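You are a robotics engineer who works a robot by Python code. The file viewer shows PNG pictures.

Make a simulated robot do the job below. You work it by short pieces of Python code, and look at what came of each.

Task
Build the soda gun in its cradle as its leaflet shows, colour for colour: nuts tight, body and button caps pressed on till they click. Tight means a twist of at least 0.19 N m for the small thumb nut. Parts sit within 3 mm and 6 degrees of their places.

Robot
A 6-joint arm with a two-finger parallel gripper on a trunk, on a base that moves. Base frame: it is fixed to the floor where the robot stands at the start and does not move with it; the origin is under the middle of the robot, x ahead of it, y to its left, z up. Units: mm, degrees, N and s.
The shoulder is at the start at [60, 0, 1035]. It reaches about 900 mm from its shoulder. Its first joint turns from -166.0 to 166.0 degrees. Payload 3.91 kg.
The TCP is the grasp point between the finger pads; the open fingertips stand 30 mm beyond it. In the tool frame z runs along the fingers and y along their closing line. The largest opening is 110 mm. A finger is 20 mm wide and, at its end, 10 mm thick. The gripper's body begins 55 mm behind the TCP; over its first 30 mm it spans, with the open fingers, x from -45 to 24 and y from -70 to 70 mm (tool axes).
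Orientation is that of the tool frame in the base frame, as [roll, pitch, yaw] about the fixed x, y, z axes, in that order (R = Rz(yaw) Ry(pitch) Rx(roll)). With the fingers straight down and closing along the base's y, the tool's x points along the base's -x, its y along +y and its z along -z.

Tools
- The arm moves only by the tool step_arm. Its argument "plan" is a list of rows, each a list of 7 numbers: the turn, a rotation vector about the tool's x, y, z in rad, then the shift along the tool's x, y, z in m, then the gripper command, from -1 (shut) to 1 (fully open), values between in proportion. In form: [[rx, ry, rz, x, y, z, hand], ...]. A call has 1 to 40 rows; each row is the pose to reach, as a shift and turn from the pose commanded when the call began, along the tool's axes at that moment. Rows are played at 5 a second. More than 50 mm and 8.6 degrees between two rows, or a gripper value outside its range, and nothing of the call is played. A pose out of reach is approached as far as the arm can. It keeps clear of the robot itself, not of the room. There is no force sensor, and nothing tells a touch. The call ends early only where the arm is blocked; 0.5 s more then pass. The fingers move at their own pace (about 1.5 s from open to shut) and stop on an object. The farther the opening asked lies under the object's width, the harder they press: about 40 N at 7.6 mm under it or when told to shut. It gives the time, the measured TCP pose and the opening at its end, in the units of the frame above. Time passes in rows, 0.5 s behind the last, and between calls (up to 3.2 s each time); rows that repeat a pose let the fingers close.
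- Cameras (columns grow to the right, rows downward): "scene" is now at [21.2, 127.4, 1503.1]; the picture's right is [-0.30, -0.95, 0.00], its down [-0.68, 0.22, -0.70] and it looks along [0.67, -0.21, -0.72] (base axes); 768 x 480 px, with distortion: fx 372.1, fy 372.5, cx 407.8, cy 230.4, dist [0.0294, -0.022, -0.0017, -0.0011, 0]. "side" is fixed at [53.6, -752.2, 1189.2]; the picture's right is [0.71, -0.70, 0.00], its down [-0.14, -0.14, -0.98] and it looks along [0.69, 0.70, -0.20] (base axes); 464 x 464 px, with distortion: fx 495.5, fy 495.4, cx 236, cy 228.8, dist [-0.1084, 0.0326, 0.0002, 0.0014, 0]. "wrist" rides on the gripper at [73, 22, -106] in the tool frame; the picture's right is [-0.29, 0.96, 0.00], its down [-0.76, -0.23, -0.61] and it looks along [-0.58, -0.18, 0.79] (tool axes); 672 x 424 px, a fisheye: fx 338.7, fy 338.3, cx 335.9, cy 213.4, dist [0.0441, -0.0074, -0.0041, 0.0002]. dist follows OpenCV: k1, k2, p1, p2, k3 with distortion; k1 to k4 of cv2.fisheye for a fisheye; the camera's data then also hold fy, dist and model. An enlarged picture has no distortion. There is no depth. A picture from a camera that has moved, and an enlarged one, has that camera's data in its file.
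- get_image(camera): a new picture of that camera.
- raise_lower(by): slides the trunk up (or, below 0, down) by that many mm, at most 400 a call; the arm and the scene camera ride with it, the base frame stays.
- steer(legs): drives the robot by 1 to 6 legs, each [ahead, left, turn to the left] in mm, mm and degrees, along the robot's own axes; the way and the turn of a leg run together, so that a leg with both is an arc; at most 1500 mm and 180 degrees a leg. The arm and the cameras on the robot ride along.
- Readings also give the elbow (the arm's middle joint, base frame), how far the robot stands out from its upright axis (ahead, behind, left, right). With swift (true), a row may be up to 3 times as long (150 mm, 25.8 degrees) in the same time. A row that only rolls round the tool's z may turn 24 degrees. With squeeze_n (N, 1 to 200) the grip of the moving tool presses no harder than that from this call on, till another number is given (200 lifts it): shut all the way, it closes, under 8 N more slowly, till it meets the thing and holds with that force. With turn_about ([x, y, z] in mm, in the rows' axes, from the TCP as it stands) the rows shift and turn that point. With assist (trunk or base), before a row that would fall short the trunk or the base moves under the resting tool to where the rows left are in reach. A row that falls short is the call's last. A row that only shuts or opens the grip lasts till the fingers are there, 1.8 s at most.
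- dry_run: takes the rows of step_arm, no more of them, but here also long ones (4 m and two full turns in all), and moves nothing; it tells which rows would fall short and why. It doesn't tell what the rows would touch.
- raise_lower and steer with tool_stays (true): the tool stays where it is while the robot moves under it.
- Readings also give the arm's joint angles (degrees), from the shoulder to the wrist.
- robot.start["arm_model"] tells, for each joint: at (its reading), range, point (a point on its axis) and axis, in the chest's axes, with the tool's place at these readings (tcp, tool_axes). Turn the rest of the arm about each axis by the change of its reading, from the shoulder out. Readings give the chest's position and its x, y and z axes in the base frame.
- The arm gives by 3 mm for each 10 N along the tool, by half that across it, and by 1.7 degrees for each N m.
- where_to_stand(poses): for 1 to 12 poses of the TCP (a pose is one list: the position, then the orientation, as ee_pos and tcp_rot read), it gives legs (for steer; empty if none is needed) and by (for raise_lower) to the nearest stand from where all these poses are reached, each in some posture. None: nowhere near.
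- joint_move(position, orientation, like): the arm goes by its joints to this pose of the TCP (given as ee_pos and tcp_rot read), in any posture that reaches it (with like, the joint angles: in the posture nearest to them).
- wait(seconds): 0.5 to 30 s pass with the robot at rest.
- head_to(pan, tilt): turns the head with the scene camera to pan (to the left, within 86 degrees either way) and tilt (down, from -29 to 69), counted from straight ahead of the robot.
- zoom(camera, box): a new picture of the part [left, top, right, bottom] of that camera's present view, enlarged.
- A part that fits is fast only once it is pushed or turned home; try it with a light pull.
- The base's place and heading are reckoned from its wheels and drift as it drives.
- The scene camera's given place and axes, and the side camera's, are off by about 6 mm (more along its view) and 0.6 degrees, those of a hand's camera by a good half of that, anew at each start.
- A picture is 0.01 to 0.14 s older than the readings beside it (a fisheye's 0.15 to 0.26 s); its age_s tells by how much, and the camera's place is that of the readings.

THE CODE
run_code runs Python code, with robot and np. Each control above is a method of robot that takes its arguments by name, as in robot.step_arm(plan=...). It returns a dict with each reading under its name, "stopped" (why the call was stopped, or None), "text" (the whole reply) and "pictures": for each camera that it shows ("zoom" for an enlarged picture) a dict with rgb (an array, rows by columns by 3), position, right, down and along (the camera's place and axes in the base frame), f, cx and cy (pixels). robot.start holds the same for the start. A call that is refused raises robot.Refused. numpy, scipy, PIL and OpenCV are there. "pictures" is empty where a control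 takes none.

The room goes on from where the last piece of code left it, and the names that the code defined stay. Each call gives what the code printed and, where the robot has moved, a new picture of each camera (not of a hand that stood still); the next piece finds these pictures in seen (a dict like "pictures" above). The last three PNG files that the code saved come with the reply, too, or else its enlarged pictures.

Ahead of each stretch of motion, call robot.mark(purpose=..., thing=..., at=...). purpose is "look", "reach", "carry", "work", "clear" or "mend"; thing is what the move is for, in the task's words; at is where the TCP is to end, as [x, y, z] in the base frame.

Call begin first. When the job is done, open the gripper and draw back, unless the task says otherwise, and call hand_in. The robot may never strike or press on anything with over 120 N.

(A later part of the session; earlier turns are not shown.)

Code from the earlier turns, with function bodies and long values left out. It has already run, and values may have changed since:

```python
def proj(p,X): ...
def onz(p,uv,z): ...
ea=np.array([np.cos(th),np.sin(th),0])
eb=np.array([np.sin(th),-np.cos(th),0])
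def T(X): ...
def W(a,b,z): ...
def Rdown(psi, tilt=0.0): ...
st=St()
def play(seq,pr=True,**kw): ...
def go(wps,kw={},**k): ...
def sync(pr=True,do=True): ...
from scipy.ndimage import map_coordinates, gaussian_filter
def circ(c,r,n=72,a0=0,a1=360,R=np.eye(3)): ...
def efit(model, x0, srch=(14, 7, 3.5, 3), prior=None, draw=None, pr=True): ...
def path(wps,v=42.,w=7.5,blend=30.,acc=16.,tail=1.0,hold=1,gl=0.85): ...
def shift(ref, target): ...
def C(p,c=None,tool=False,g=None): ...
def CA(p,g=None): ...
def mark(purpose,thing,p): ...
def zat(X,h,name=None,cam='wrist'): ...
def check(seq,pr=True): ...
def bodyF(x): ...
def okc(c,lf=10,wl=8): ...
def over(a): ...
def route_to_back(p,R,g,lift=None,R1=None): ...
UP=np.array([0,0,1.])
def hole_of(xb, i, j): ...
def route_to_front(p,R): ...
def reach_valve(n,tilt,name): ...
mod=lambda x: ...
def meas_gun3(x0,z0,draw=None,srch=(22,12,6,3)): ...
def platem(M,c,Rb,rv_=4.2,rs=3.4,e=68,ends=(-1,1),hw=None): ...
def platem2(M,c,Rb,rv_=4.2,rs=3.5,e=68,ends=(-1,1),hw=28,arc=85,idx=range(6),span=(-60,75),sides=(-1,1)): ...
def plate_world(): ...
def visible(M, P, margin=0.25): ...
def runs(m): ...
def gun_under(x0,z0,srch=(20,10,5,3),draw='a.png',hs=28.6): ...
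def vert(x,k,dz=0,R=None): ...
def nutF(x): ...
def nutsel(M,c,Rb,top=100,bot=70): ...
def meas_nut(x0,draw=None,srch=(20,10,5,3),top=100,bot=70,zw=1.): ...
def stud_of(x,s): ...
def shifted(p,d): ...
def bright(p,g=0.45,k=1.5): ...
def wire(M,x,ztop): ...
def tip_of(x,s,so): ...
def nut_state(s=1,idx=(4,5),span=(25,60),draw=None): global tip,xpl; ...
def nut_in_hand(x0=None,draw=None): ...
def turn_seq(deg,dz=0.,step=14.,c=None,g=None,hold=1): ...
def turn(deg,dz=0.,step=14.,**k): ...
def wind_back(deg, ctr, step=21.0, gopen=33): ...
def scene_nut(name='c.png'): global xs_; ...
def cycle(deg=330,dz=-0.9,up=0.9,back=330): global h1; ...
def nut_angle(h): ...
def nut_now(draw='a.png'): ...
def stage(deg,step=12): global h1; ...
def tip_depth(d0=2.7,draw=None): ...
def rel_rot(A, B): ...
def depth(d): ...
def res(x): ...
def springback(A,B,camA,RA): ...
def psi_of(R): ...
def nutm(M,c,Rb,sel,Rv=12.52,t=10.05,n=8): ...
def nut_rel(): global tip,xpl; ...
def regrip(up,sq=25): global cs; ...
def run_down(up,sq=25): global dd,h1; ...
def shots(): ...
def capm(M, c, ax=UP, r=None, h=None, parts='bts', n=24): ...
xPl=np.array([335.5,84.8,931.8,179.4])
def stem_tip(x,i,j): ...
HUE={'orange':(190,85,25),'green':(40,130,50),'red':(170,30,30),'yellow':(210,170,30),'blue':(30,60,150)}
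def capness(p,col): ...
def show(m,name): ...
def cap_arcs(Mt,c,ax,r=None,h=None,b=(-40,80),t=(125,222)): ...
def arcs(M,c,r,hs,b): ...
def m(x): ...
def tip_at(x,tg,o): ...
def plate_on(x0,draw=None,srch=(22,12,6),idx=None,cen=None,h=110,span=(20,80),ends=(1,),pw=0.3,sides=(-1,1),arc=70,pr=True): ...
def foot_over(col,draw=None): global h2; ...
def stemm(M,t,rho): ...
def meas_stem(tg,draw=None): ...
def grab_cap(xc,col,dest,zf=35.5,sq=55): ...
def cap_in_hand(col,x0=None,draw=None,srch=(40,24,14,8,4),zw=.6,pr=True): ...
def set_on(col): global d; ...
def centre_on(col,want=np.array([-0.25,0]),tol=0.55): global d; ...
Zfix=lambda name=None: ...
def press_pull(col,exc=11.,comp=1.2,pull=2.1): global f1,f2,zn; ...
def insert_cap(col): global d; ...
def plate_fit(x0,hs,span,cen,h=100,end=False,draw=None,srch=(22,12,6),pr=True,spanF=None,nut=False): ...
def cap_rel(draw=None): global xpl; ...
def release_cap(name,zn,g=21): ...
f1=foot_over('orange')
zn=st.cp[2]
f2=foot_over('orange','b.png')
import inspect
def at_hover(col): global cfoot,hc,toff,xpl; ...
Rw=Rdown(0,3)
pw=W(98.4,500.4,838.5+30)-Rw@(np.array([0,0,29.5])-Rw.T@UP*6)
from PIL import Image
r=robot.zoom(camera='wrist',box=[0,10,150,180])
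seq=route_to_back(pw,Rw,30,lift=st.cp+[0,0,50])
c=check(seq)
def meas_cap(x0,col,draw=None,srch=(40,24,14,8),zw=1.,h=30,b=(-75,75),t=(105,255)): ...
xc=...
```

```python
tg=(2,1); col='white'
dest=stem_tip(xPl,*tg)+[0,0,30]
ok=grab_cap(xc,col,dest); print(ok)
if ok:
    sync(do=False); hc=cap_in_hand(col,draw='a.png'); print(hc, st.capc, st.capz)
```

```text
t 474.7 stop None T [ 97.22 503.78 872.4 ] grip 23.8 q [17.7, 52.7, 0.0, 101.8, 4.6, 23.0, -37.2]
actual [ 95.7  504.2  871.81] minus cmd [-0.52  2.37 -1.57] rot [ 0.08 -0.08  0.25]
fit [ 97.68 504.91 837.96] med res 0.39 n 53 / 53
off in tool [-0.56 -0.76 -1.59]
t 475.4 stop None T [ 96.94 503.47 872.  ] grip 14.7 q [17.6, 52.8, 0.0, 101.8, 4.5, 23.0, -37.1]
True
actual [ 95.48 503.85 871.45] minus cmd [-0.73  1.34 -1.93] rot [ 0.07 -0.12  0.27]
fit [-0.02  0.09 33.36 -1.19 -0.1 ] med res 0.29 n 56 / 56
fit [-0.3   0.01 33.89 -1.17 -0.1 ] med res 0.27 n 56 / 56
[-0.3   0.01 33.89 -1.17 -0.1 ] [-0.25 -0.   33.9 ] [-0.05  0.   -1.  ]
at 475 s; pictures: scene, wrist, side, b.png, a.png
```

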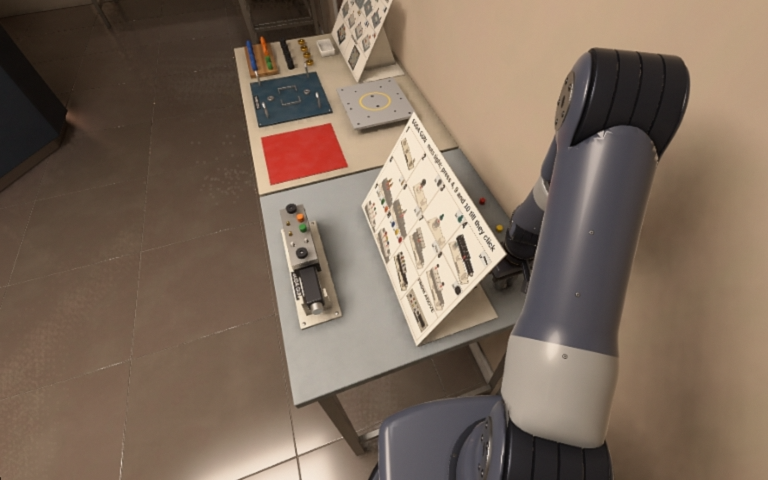

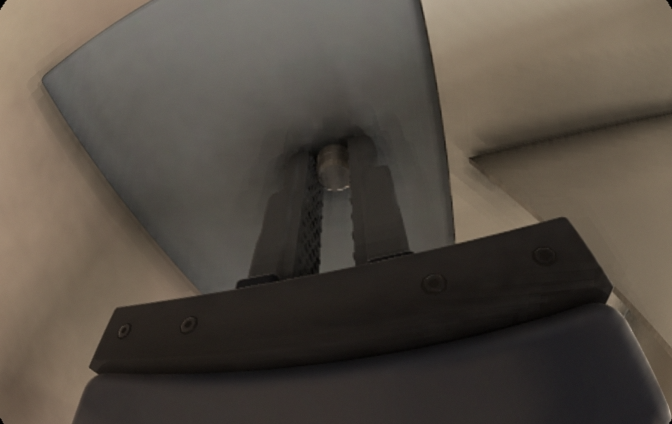

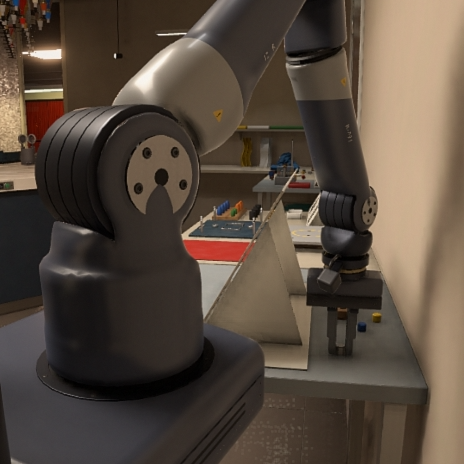

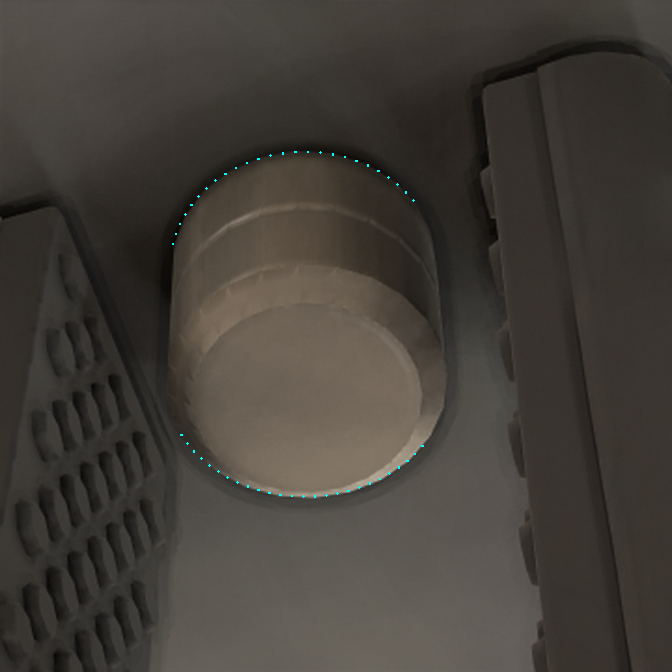

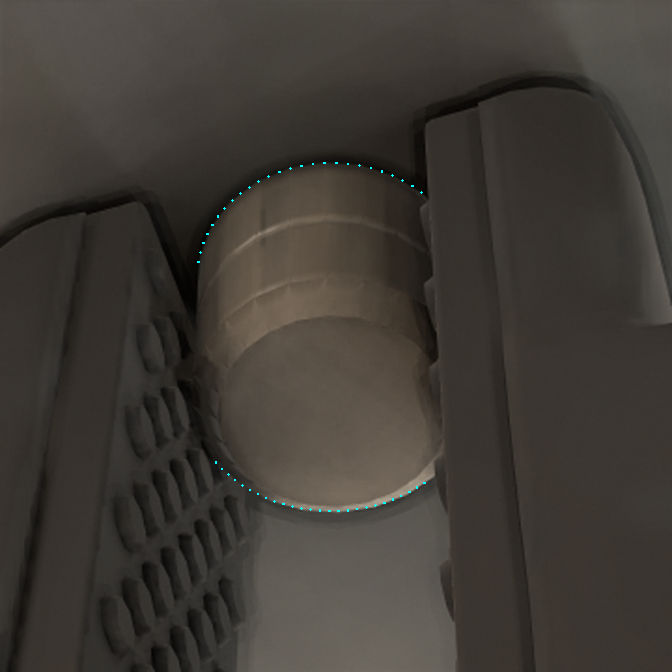

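```python
st.capc=hc[:3].copy(); Rp=Rdown(0,3)
ph=stem_tip(xPl,*tg)+[0,0,20]-Rp@st.capc; print(T(ph))
seq=route_to_front(ph,Rp); c=check(seq); assert okc(c)
play(seq); sync(do=False)
hc=cap_in_hand(col,hc,draw='a.png')
show([(CA(zat(hole_of(xPl,2,0)-ea*15,110)),circ(hole_of(xPl,2,1),4.4,20),0)],'b.png')
```

```text
[301.58 100.14 993.93]
rows 29 leaf (23, 'hand', 4) wall 40 max joint step 6.9 ik err 0.0 min|q5| 24.0 min q3 61.0 end [-35.  56.   0.  62.  -1.  60.  21.]
t 481.9 stop None T [302.1  101.66 994.9 ] grip 14.7 q [-34.8, 55.0, 0.0, 62.6, -1.0, 59.4, 19.9]
actual [301.57 100.68 994.44] minus cmd [-0.01  0.53  0.51] rot [0.05 0.01 0.31]
fit [-0.91 -0.22 34.82  3.06 -0.13] med res 0.56 n 53 / 56
fit [-1.23 -0.31 35.43  2.93 -0.14] med res 0.66 n 54 / 56
at 482 s; pictures: scene, wrist, side, a.png, b.png
```

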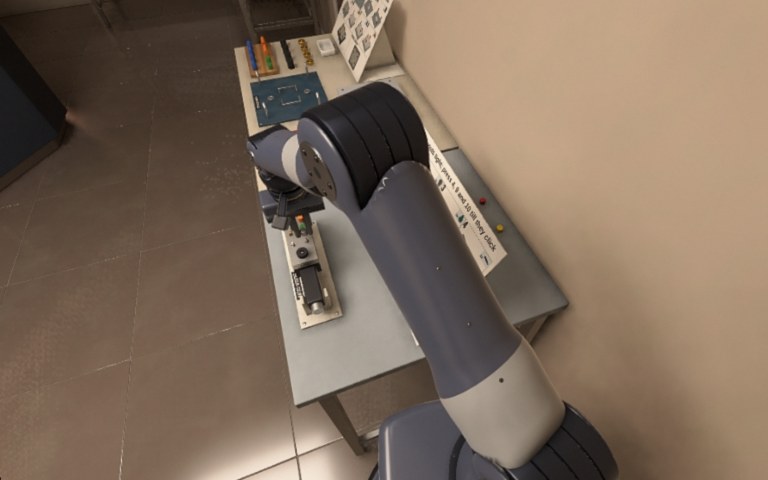

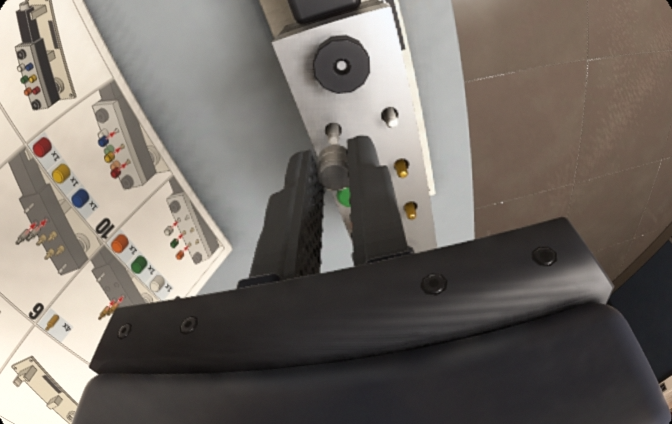

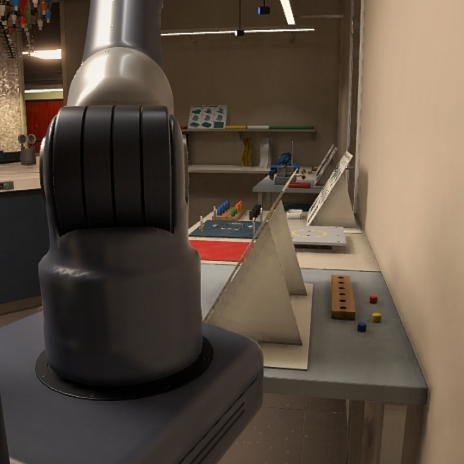

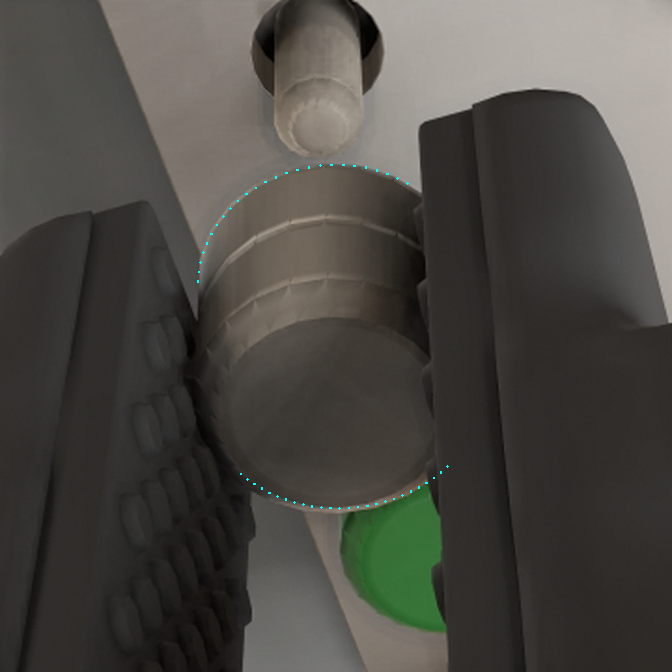

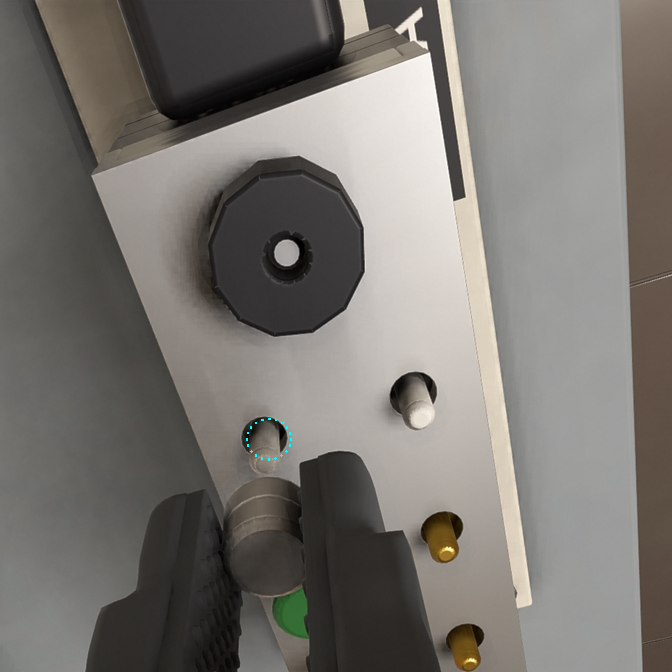

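```python
hc=np.array([-0.3,0.0,33.89,-1.0,-0.1]); cfoot=hc[:3].copy()
xpl=plate_fit(xPl,hs=[(2,1),(2,-1),(1,-1)],span=(45,80),spanF=(0,80),cen=45,h=115,draw='b.png')
c,Rb=bodyF(xpl); yb=Rb[:,1]*np.sign(Rb[:,1]@eb); M=CA(zat(c+Rb[:,0]*85,65))
e=efit(lambda y:[(M,c+Rb[:,0]*y[0]+np.linspace(-25,25,30)[:,None]*yb,0)],[85.],srch=(14,8,4),draw='a.png')
toff=meas_stem(tg,'c.png'); print(toff)
print('foot-tip',T(st.ap+st.aR@cfoot)-T(tip_at(xpl,tg,toff)))
```

```text
fit [334.49  85.4  932.27 179.13] med res 0.14 n 142 / 142
fit [84.84] med res 0.19 n 30 / 30
fit [1.26 0.37] med res 0.52 n 32 / 32
[1.26 0.37 8.38]
foot-tip [-0.33 -0.62 19.96]
at 482 s; pictures: b.png, a.png, c.png
```

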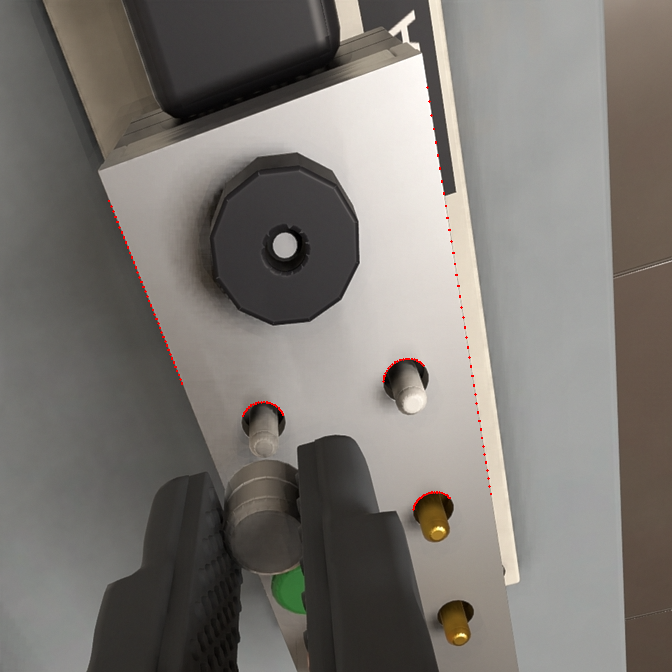

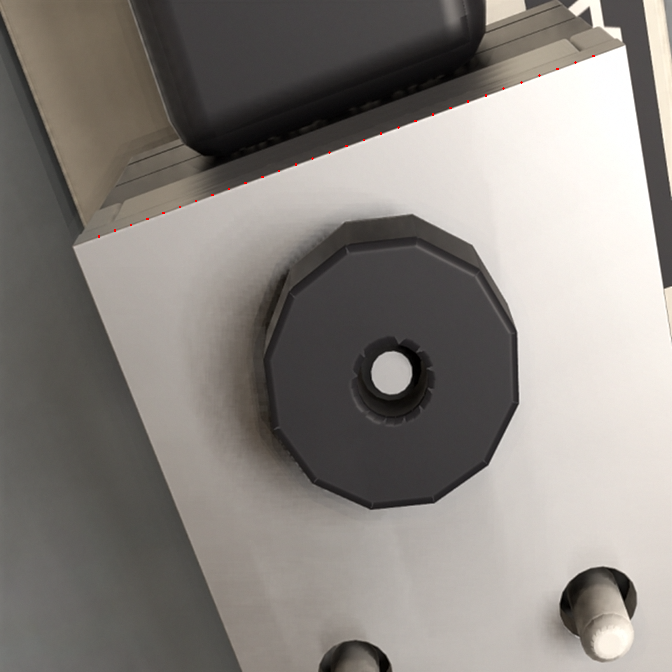

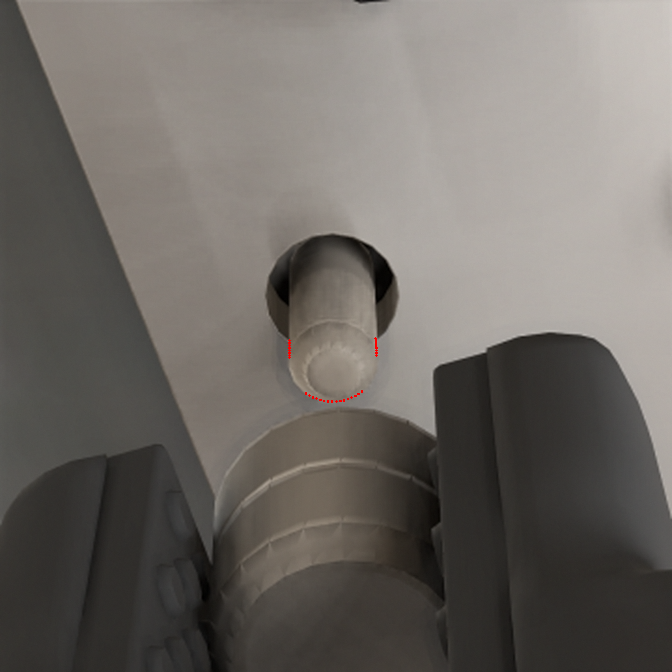

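```python
ENDX=84.85
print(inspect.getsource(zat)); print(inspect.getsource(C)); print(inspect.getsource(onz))
def capzoom(): 
    return C(zat(st.ap+st.aR@(hc[:3]+st.capz*6),30),tool=True)
Mref=capzoom(); print(Mref.keys())
print(onz(Mref,np.array([hc[:3]+st.capz*k+np.array([8,0,0]) for k in (0,4,5,9)])) if True else 0)
Image.fromarray(Mref['rgb']).save('a.png')
```

```text
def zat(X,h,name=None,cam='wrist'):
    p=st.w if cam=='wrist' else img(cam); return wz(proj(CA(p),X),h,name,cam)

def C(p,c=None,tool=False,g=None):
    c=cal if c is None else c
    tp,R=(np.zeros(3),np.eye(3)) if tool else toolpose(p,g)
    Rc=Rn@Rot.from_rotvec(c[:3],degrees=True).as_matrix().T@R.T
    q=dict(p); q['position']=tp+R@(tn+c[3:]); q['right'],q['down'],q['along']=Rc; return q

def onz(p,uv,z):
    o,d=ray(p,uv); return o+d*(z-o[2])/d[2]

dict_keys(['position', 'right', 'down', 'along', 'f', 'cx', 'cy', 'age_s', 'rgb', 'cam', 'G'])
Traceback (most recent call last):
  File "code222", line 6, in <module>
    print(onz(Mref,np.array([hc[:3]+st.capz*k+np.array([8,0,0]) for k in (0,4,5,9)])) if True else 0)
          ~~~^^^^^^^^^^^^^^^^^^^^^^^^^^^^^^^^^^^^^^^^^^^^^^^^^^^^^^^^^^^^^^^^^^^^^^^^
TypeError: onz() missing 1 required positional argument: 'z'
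at 482 s; pictures: 1215_zoom.png
```

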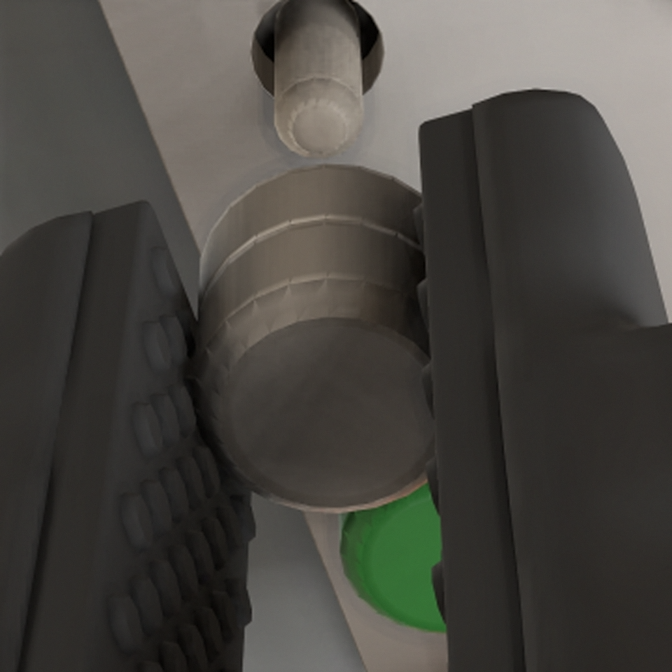

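```python
import cv2
def hp(M):
    g=np.log(M['rgb'].astype(np.float32).mean(2)+10); return (gaussian_filter(g,1.2)-gaussian_filter(g,7)).astype(np.float32)
def seam_slip(draw=None):
    M=capzoom(); u=proj(Mref,hc[:3]+st.capz*6+np.array([8,0,0.])); u2=proj(Mref,hc[:3]+st.capz*7+np.array([8,0,0.])); k=(u2-u)[1]
    x0,y0=int(u[0])-80,int(u[1])-42; t=hp(Mref)[y0:y0+115,x0:x0+145]; S=45
    r=cv2.matchTemplate(hp(M)[y0-S:y0+115+S,x0-15:x0+160],t,cv2.TM_CCOEFF_NORMED); j,i=np.unravel_index(r.argmax(),r.shape)
    dy=j-S+(0.5*(r[j-1,i]-r[j+1,i])/(r[j-1,i]-2*r[j,i]+r[j+1,i]) if 0<j<r.shape[0]-1 else 0)
    if draw: Image.fromarray(M['rgb']).save(draw)
    return dy/k,i-15,r.max()
print(seam_slip(), proj(Mref,hc[:3]+st.capz*6+np.array([8,0,0.])))
foot_over_c=foot_over
def foot_over(col,draw=None):
    if col!='white': return foot_over_c(col,draw)
    d=cap_rel(); slip,dx,q=seam_slip(draw); f=d[2]+toff[2]+slip
    print('cap foot over plate',round(f,2),'slip in pads',round(slip,2),'match',round(q,2),dx,'plate z - hand offset',round(xpl[2]-(st.ap-st.cp)[2],1)); return f
PF=dict(hs=[(2,-1)],span=(52,80),spanF=(22,80),cen=55,h=105,end=True)
print(plate_fit(xpl,draw='b.png',**PF))
ok=set_on(col); print(ok); d=cap_rel('c.png')
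```

```text
(np.float64(-0.0004568576722540703), np.int64(0), np.float32(0.9986374)) [292.92 217.75]
fit [334.47  85.39 932.23 179.1 ] med res 0.15 n 132 / 132
[334.47  85.39 932.23 179.1 ]
t 483.2 stop None T [302.23 103.44 975.1 ] grip 14.7 q [-34.7, 56.8, 0.0, 62.8, -1.1, 57.4, 19.9]
actual [303.1  102.15 976.7 ] minus cmd [1.19 1.38 0.13] rot [0.11 0.07 0.38]
fit [335.64  84.99 933.64 179.02] med res 0.23 n 132 / 132
foot-tip [0.05 1.17 0.85]
t 484.3 stop None T [301.75 100.58 970.7 ] grip 14.7 q [-34.8, 57.3, 0.0, 63.0, -1.1, 56.8, 20.0]
actual [303.2  101.66 970.19] minus cmd [ 1.33  1.77 -1.52] rot [ 0.1  -0.01  0.34]
fit [336.72  86.25 931.11 179.07] med res 0.16 n 132 / 132
foot-tip [-0.95 -0.54 -3.12]
cap foot over plate 5.34 slip in pads 0.09 match 0.58 0 plate z - hand offset 932.6
actual [303.2  101.66 970.19] minus cmd [ 1.33  1.77 -1.52] rot [ 0.1  -0.01  0.34]
fit [336.72  86.25 931.11 179.07] med res 0.15 n 132 / 132
foot-tip [-0.95 -0.54 -3.12]
True
actual [303.2  101.66 970.19] minus cmd [ 1.33  1.77 -1.52] rot [ 0.1  -0.01  0.34]
fit [336.72  86.25 931.1  179.07] med res 0.15 n 132 / 132
foot-tip [-0.96 -0.54 -3.12]
at 484 s; pictures: scene, wrist, side, b.png, c.png
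```

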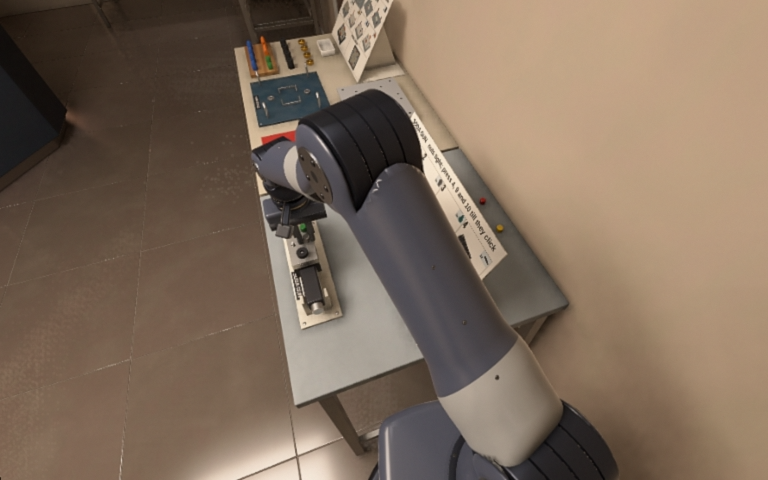

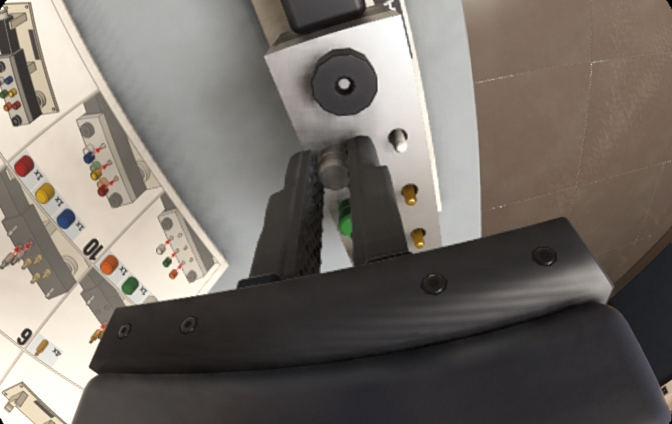

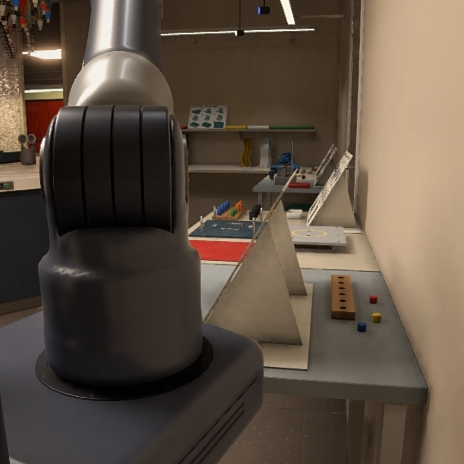

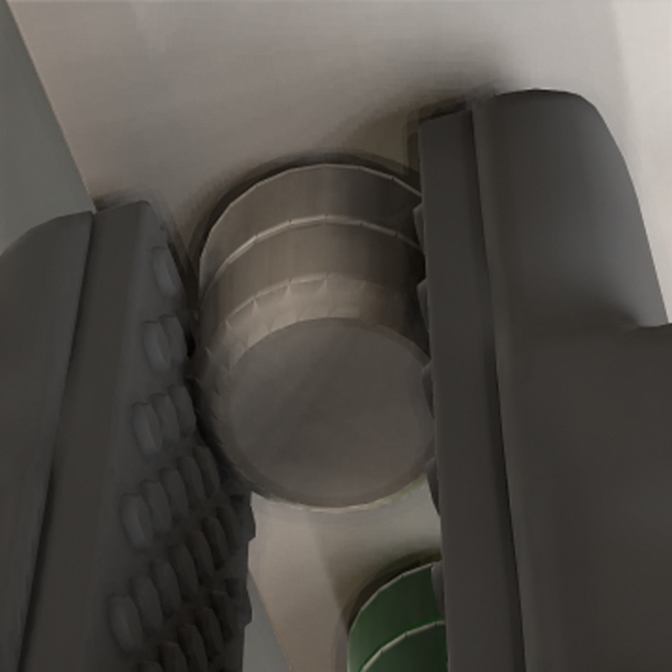

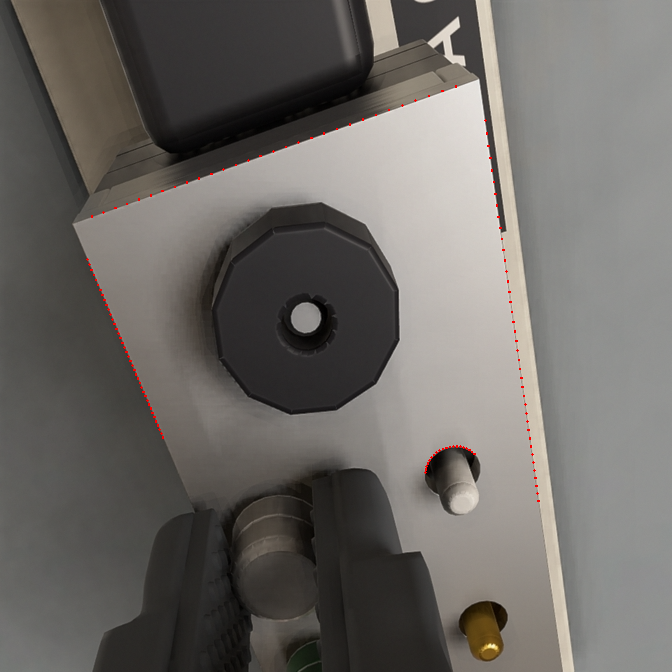

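```python
def press_pull(col,exc=11.,comp=1.2,pull=2.7):
    global zn,f1,f2
    zn=st.cp[2]-(6.55+d[2]); p0=st.cp.copy(); p0[2]=zn; p=p0-comp*ea-[0,0,exc]; mark('work',col+' cap',p0)
    go([(p0,None,None),(p,None,None)],v=3,blend=.3,hold=1); f1=foot_over(col,'a.png'); za=st.ap[2]
    if f1>2.7 or f1<0.3: print('ODD DEPTH'); return False
    go([(p0,None,None),(p0+[0,0,pull],None,None)],v=6,blend=.3,hold=3); f2=foot_over(col,'b.png')
    print('zn',zn,'rose by',round(f2-f1,2),'hand by reading',round(st.ap[2]-za,2)); return f2-f1<1.7
centre_on(col,tol=0.9)
ok=press_pull(col); print(ok)
```

```text
off the valve axis [ 0.   -0.63]
t 485.8 stop None T [301.27 100.74 969.5 ] grip 14.7 q [-34.9, 57.4, 0.0, 63.4, -1.4, 55.7, 20.3]
actual [301.85 100.29 968.62] minus cmd [ 1.18  0.4  11.33] rot [0.01 0.64 0.39]
fit [335.39  84.6  932.1  179.  ] med res 0.15 n 132 / 132
foot-tip [-0.62 -0.25 -5.67]
cap foot over plate 2.82 slip in pads 0.1 match 0.54 0 plate z - hand offset 920.8
ODD DEPTH
False
at 486 s; pictures: scene, wrist, side, a.png
```

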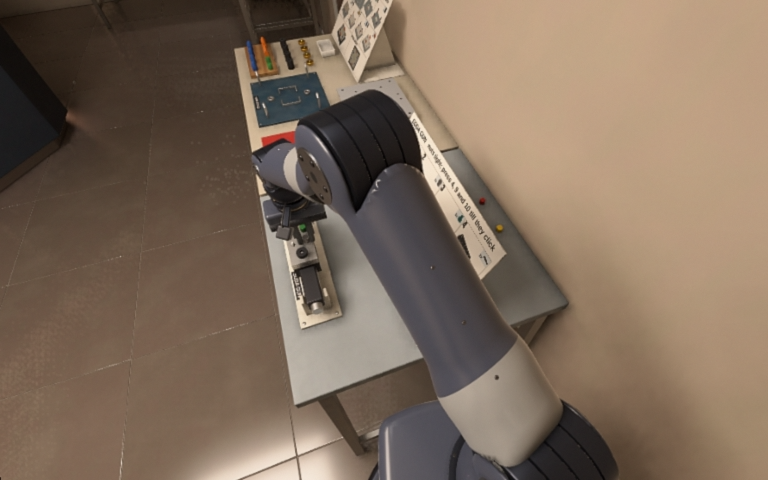

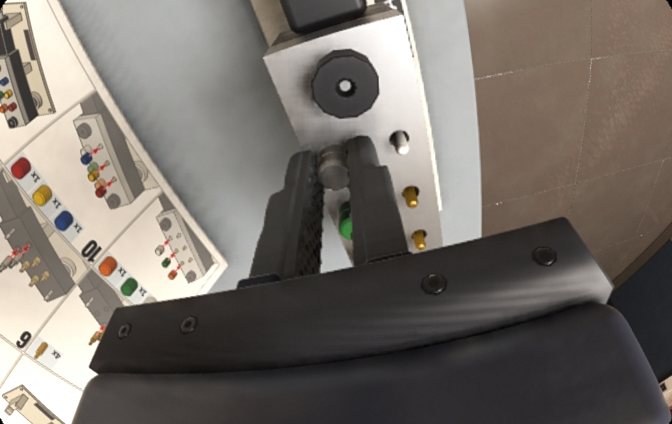

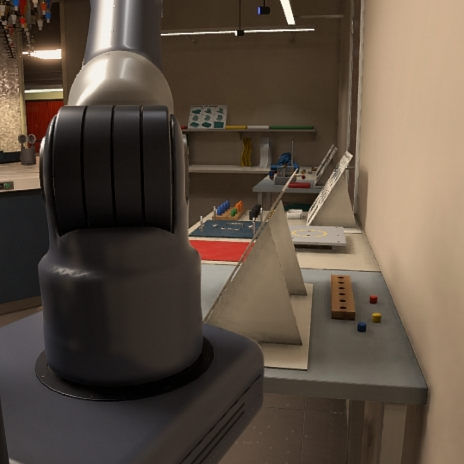

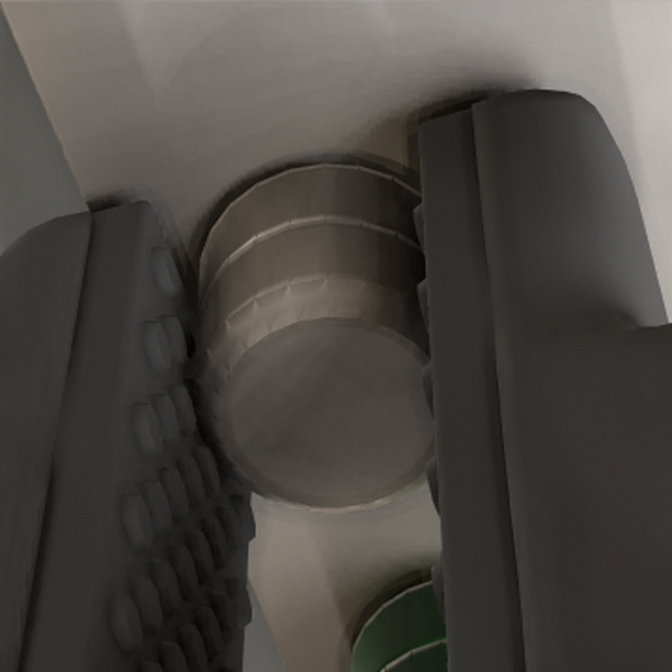

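```python
za=st.ap[2]; zn=968.9; p0=st.cp+1.2*ea; p0[2]=zn
go([(p0,None,None),(p0+[0,0,2.8],None,None)],v=6,blend=.3,hold=3); f2=foot_over(col,'b.png')
print('rose by',round(f2-f1,2),'hand by reading',round(st.ap[2]-za,2), T(st.cp))
```

```text
t 487.3 stop None T [301.79 101.94 970.6 ] grip 14.7 q [-34.8, 57.3, 0.0, 63.1, -1.1, 56.7, 19.9]
actual [301.4  102.73 970.47] minus cmd [-0.47  2.83 -1.23] rot [ 0.09 -0.03  0.29]
fit [334.45  86.39 932.7  179.1 ] med res 0.2 n 132 / 132
foot-tip [-0.49  0.41 -4.43]
cap foot over plate 4.06 slip in pads 0.11 match 0.58 0 plate z - hand offset 933.9
rose by 1.24 hand by reading 1.86 [301.87  99.89 971.7 ]
at 487 s; pictures: scene, wrist, side, b.png
```

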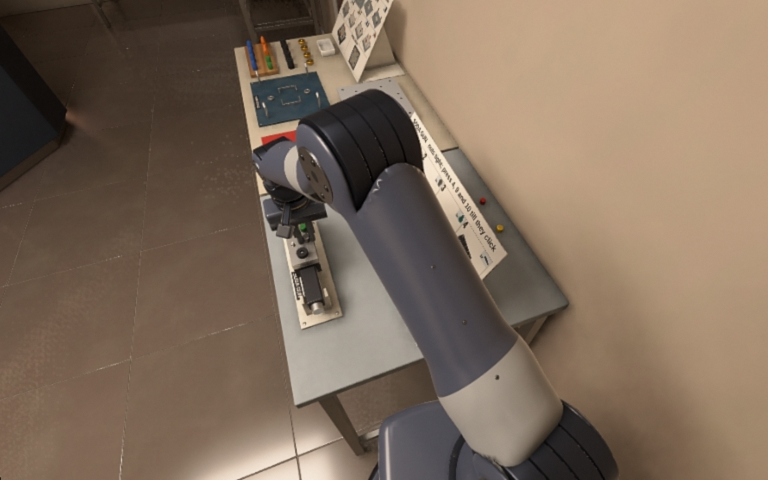

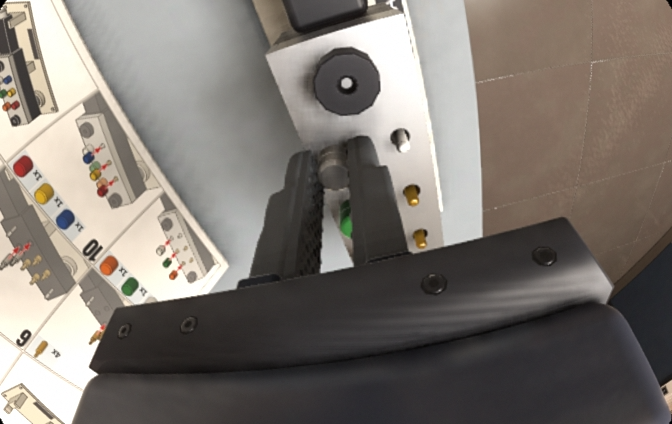

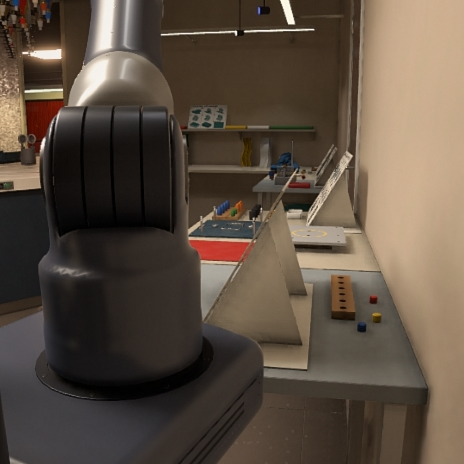

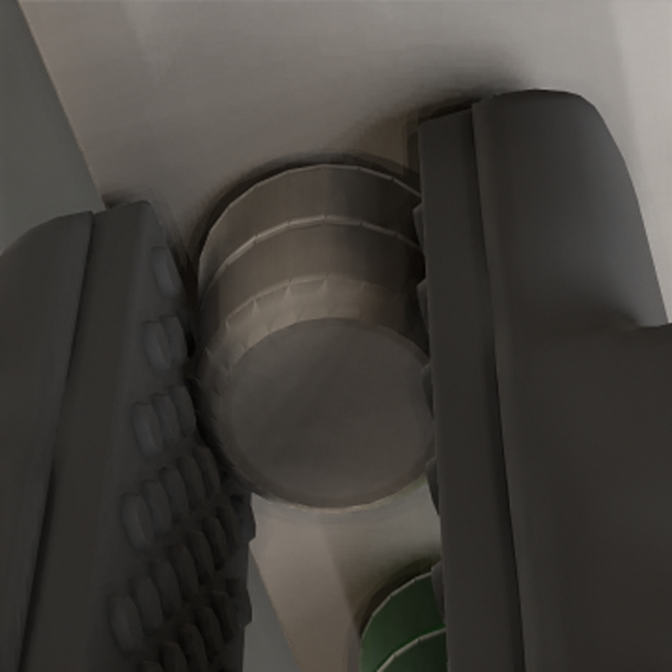

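```python
go([(st.cp+[0,0,0.8],None,None)],v=3,hold=2); f3=foot_over(col); print(f3-f2)
```

```text
t 488.0 stop None T [301.79 101.94 970.6 ] grip 14.7 q [-34.8, 57.3, 0.0, 63.1, -1.0, 56.7, 19.9]
actual [301.39 102.72 970.56] minus cmd [-0.48  2.82 -1.94] rot [ 0.1  -0.03  0.29]
fit [334.5   86.36 932.79 179.11] med res 0.19 n 132 / 132
foot-tip [-0.55  0.42 -4.43]
cap foot over plate 4.05 slip in pads 0.11 match 0.57 0 plate z - hand offset 934.7
-0.004316361325563456
at 488 s; pictures: scene, wrist, side, 1242_zoom.png, 1243_zoom.png
```

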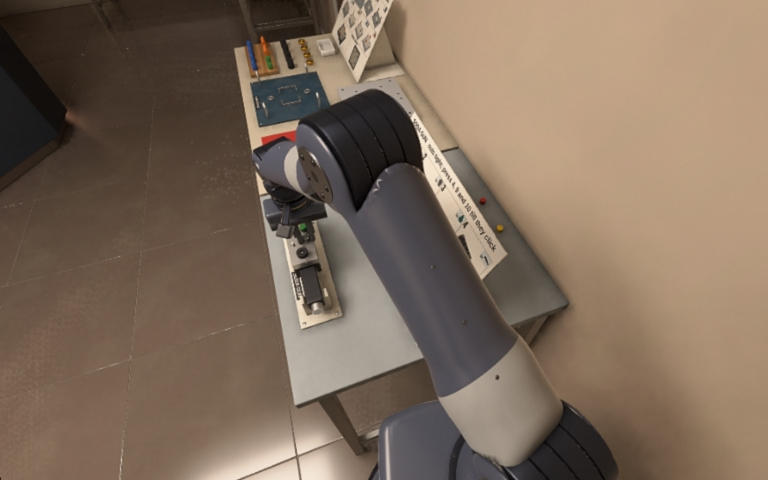

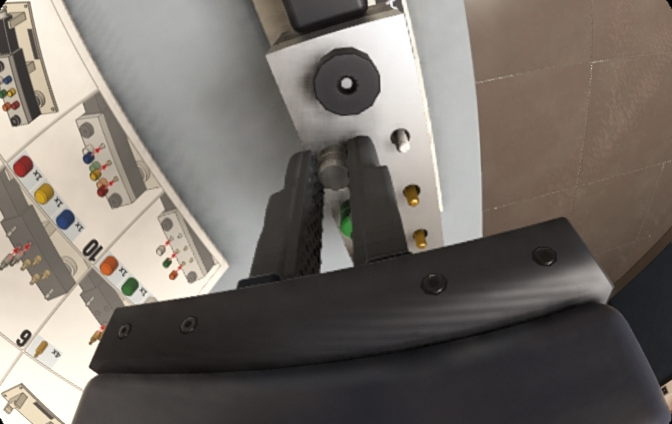

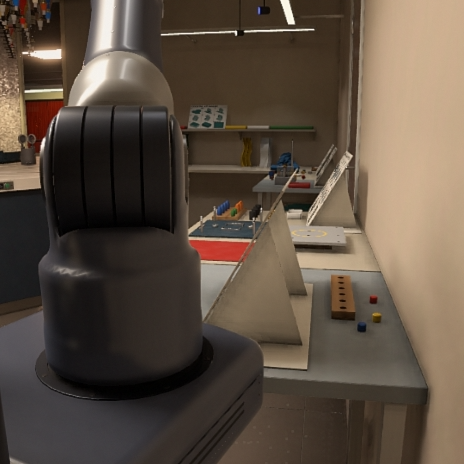

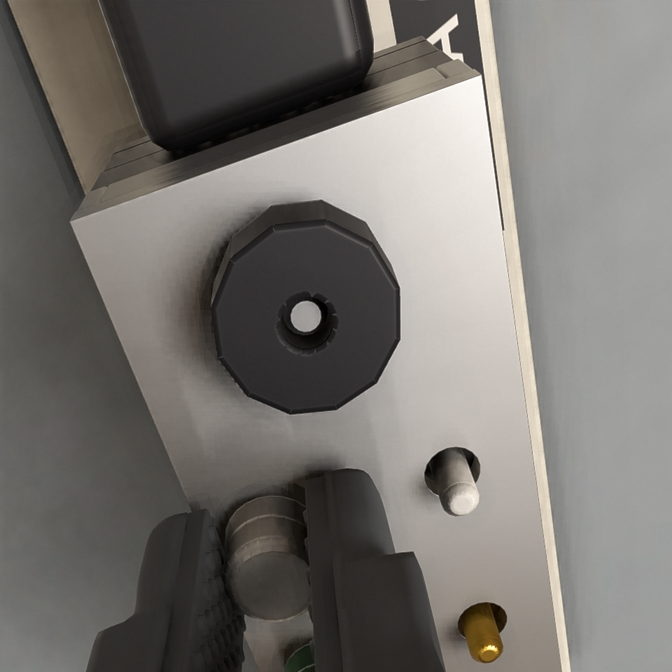

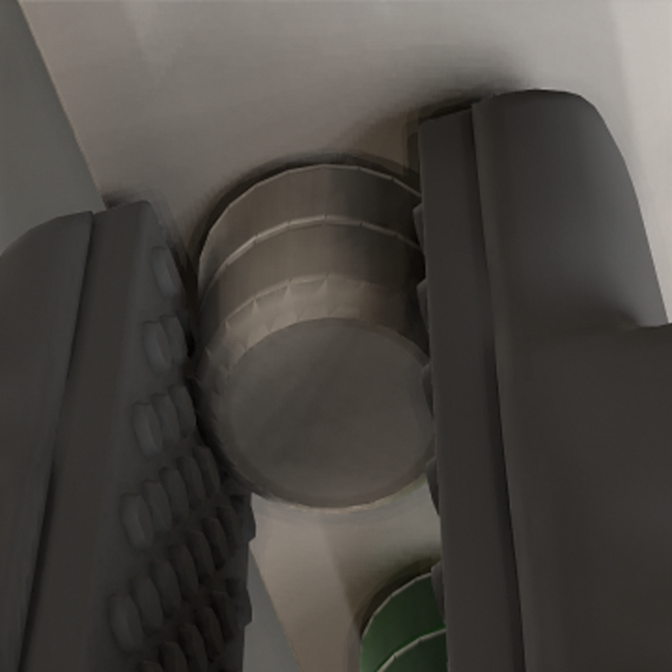

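```python
def pick_pose(x,R,dz=0,zf=35.5): return W(x[0],x[1],838.5+dz)-R@(np.array([0,0,zf-6])-R.T@UP*6)
g0=st.g; st.g=20
def route_wall(x,R,g=30,lift=50):
    p=pick_pose(x,R,30); t=T(p); cur=T(st.cp); tl=np.degrees(np.arccos(-R[2,2]))
    return path([(st.cp+[0,0,lift],None,None),(W(over(cur[0]),200,1140),Rdown(15,8),g),(W(over(t[0]),400,1225),Rdown(60,10),None),(W((over(t[0])+t[0])/2,t[1]-25,1195),Rdown(90,tl),None),(W(t[0],t[1],1080),R,None),(p,R,g)],hold=2)
for tl in (3,6,8,10,13):
    seq=route_wall((350,572),Rdown(90,tl)); print(tl,T(seq[-1][0])); c=check(seq+[(pick_pose((350,572),Rdown(90,tl)),Rdown(90,tl),23)])
st.g=g0
```

```text
3 [350.   570.46 903.96]
rows 30 leaf (44, 'hand', 29) wall 3 max joint step 7.3 ik err 0.0 min|q5| 58.0 min q3 30.0 end [ 9. 80.  0. 34. -3. 65. 67.]
6 [350.   568.92 903.84]
rows 30 leaf (37, 'hand', 29) wall 8 max joint step 6.7 ik err 0.0 min|q5| 58.0 min q3 32.0 end [ 8. 79.  0. 36. -6. 63. 69.]
8 [350.   567.89 903.71]
rows 30 leaf (33, 'hand', 29) wall 11 max joint step 6.3 ik err 0.0 min|q5| 58.0 min q3 33.0 end [ 8. 79.  0. 37. -8. 61. 71.]
10 [350.   566.88 903.55]
rows 30 leaf (28, 'hand', 29) wall 14 max joint step 5.9 ik err 0.0 min|q5| 58.0 min q3 35.0 end [  7.  78.   0.  38. -11.  60.  73.]
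13 [350.   565.36 903.24]
rows 30 leaf (22, 'hand', 29) wall 19 max joint step 5.3 ik err 0.0 min|q5| 58.0 min q3 37.0 end [  6.  78.   0.  40. -14.  58.  76.]
at 488 s; pictures: none, as the robot has not moved
```

```python
release_cap('white cap',zn+0.3,g=20)
col='red'; Rr=Rdown(90,13); mark('reach','red cap',pick_pose((350,572),Rr))
seq=route_wall((350,572),Rr); c=check(seq); assert okc(c)
play(seq); sync(do=False)
xc=meas_cap([350,574,838.5],col,'a.png',zw=1); print(xc)
```

```text
rows 29 leaf (28, 'hand', 20) wall 19 max joint step 5.4 ik err 0.0 min|q5| 58.0 min q3 37.0 end [  6.  75.   0.  41. -14.  60.  75.]
t 494.7 stop None T [351.15 566.45 901.3 ] grip 29.5 q [6.0, 74.6, 0.0, 41.1, -14.0, 60.1, 75.5]
actual [350.16 567.21 901.2 ] minus cmd [ 0.16  1.84 -2.05] rot [0.01 0.09 0.01]
fit [349.94 576.64 838.77] med res 0.61 n 53 / 53
[349.94 576.64 838.77]
at 495 s; pictures: scene, wrist, side, a.png
```

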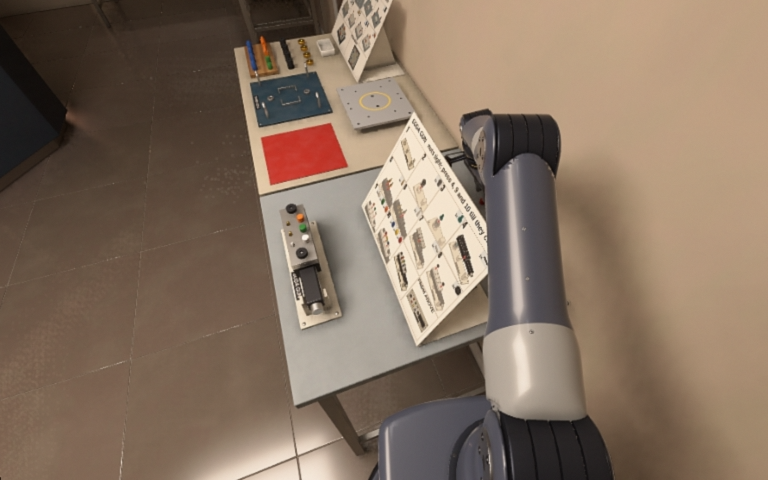

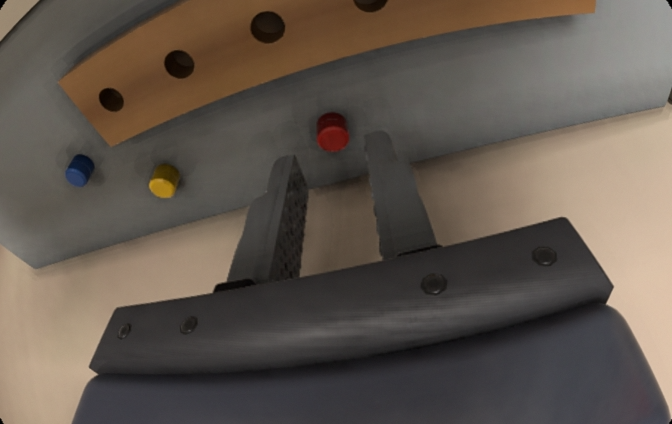

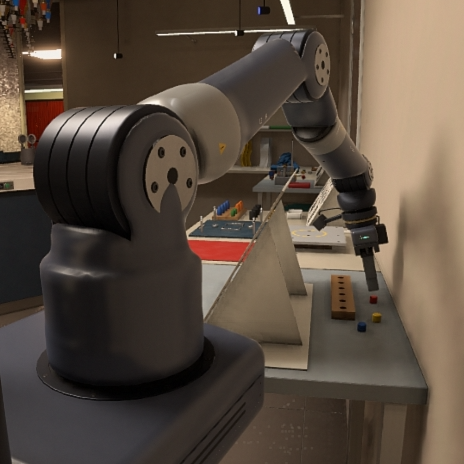

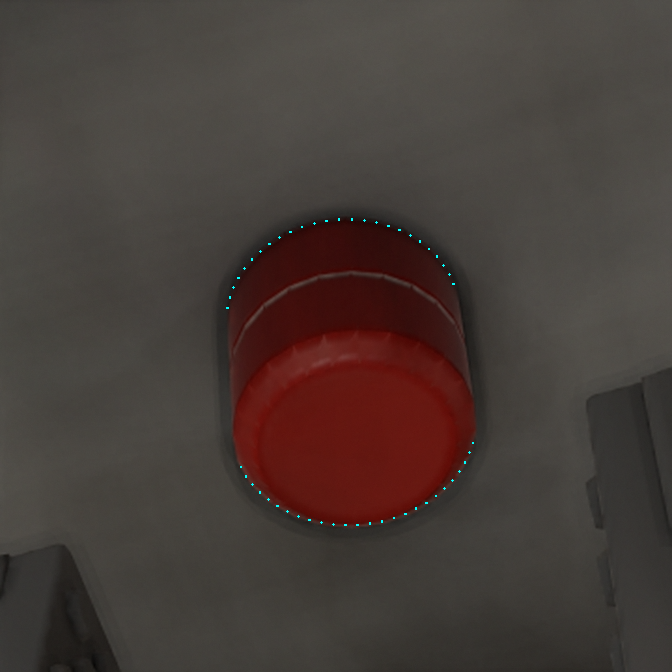

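```python
P=CA(st.w)
for uv in [(340,181),(150,232),(500,141)]: print(T(onz(P,uv,838.5)))
xy=meas_cap([247.9,574,838.5],'yellow','a.png',zw=3); xb=meas_cap([196.3,543,838.5],'blue','b.png',zw=3)
for zw in (0.01,3): meas_cap([350,576.6,838.5],col,zw=zw)
ref=np.array([0,0,30.])-st.cR.T@UP*6; pg=shift(ref,W(*xc)); print(T(pg)); check([(pg,st.cR,23)])
```

```text
[342.75 617.69 838.5 ]
[196.46 617.34 838.5 ]
[442.62 616.42 838.5 ]
fit [249.5  572.74 840.52] med res 0.75 n 48 / 53
fit [199.21 543.9  838.71] med res 1.18 n 53 / 53
fit [349.94 576.68 838.73] med res 0.47 n 53 / 53
fit [349.94 576.71 838.7 ] med res 0.54 n 53 / 53
[349.73 568.06 876.05]
rows 1 leaf (25, 'hand', 0) wall 16 max joint step 2.8 ik err 0.0 min|q5| 59.0 min q3 40.0 end [  6.  77.   0.  40. -14.  59.  76.]
at 495 s; pictures: a.png, b.png
```

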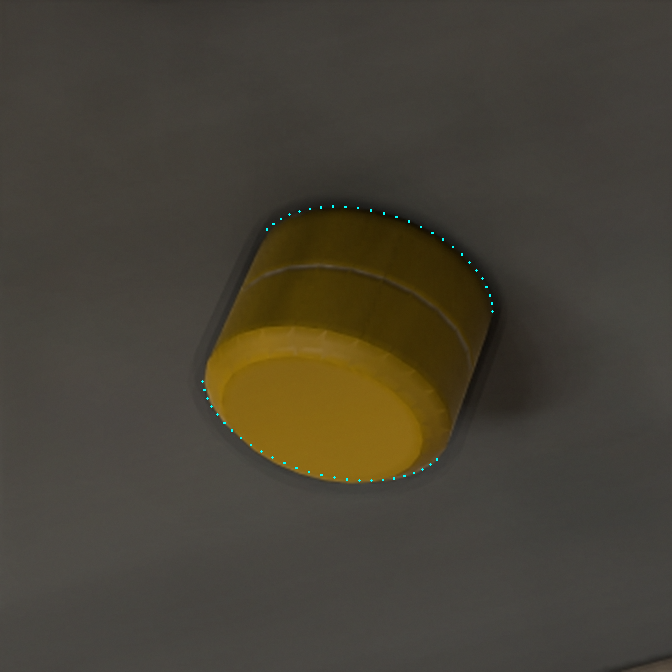

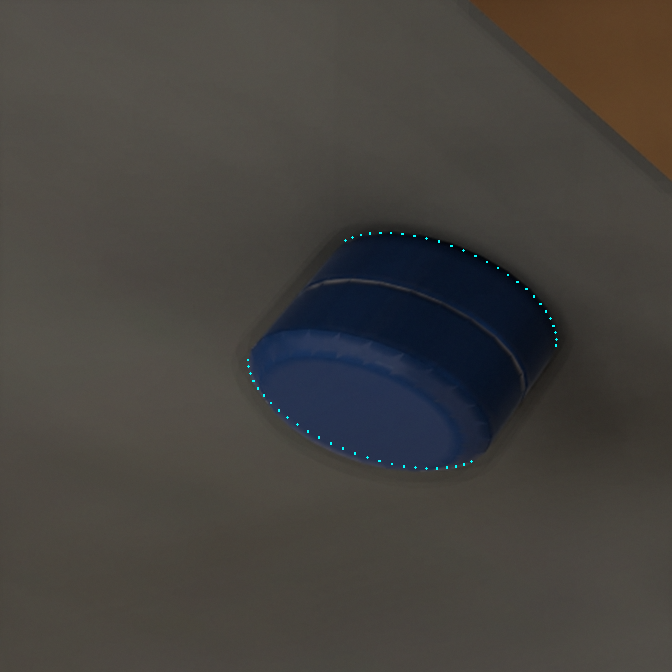

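```python
tg=(0,-1); dest=stem_tip(xPl,*tg)+[0,0,30]
ok=grab_cap(xc,col,dest,zf=35.8); print(ok)
if ok:
    sync(do=False); hc=cap_in_hand(col,draw='a.png'); print(hc, st.capc, st.capz)
```

```text
t 496.3 stop None T [350.96 569.58 873.5 ] grip 23.8 q [6.1, 77.6, 0.0, 39.8, -14.2, 58.5, 75.8]
actual [350.89 569.28 874.94] minus cmd [ 1.16  1.18 -0.91] rot [-0.08  0.09  0.01]
fit [350.99 576.5  839.29] med res 1.05 n 53 / 53
off in tool [-0.32  0.05  0.71]
t 496.8 stop None T [350.96 569.22 873.7 ] grip 14.4 q [6.1, 77.6, 0.0, 39.8, -14.3, 58.6, 75.8]
True
actual [350.94 568.9  875.17] minus cmd [ 1.22  0.8  -0.68] rot [-0.08  0.04  0.01]
fit [ -0.42  -0.29  36.19   4.5  -13.55] med res 0.32 n 55 / 56
fit [ -0.8   -0.36  36.78   4.17 -14.64] med res 0.5 n 56 / 56
[ -0.8   -0.36  36.78   4.17 -14.64] [ 1.03  0.   36.36] [-0.23  0.   -0.97]
at 497 s; pictures: scene, wrist, side, b.png, a.png
```

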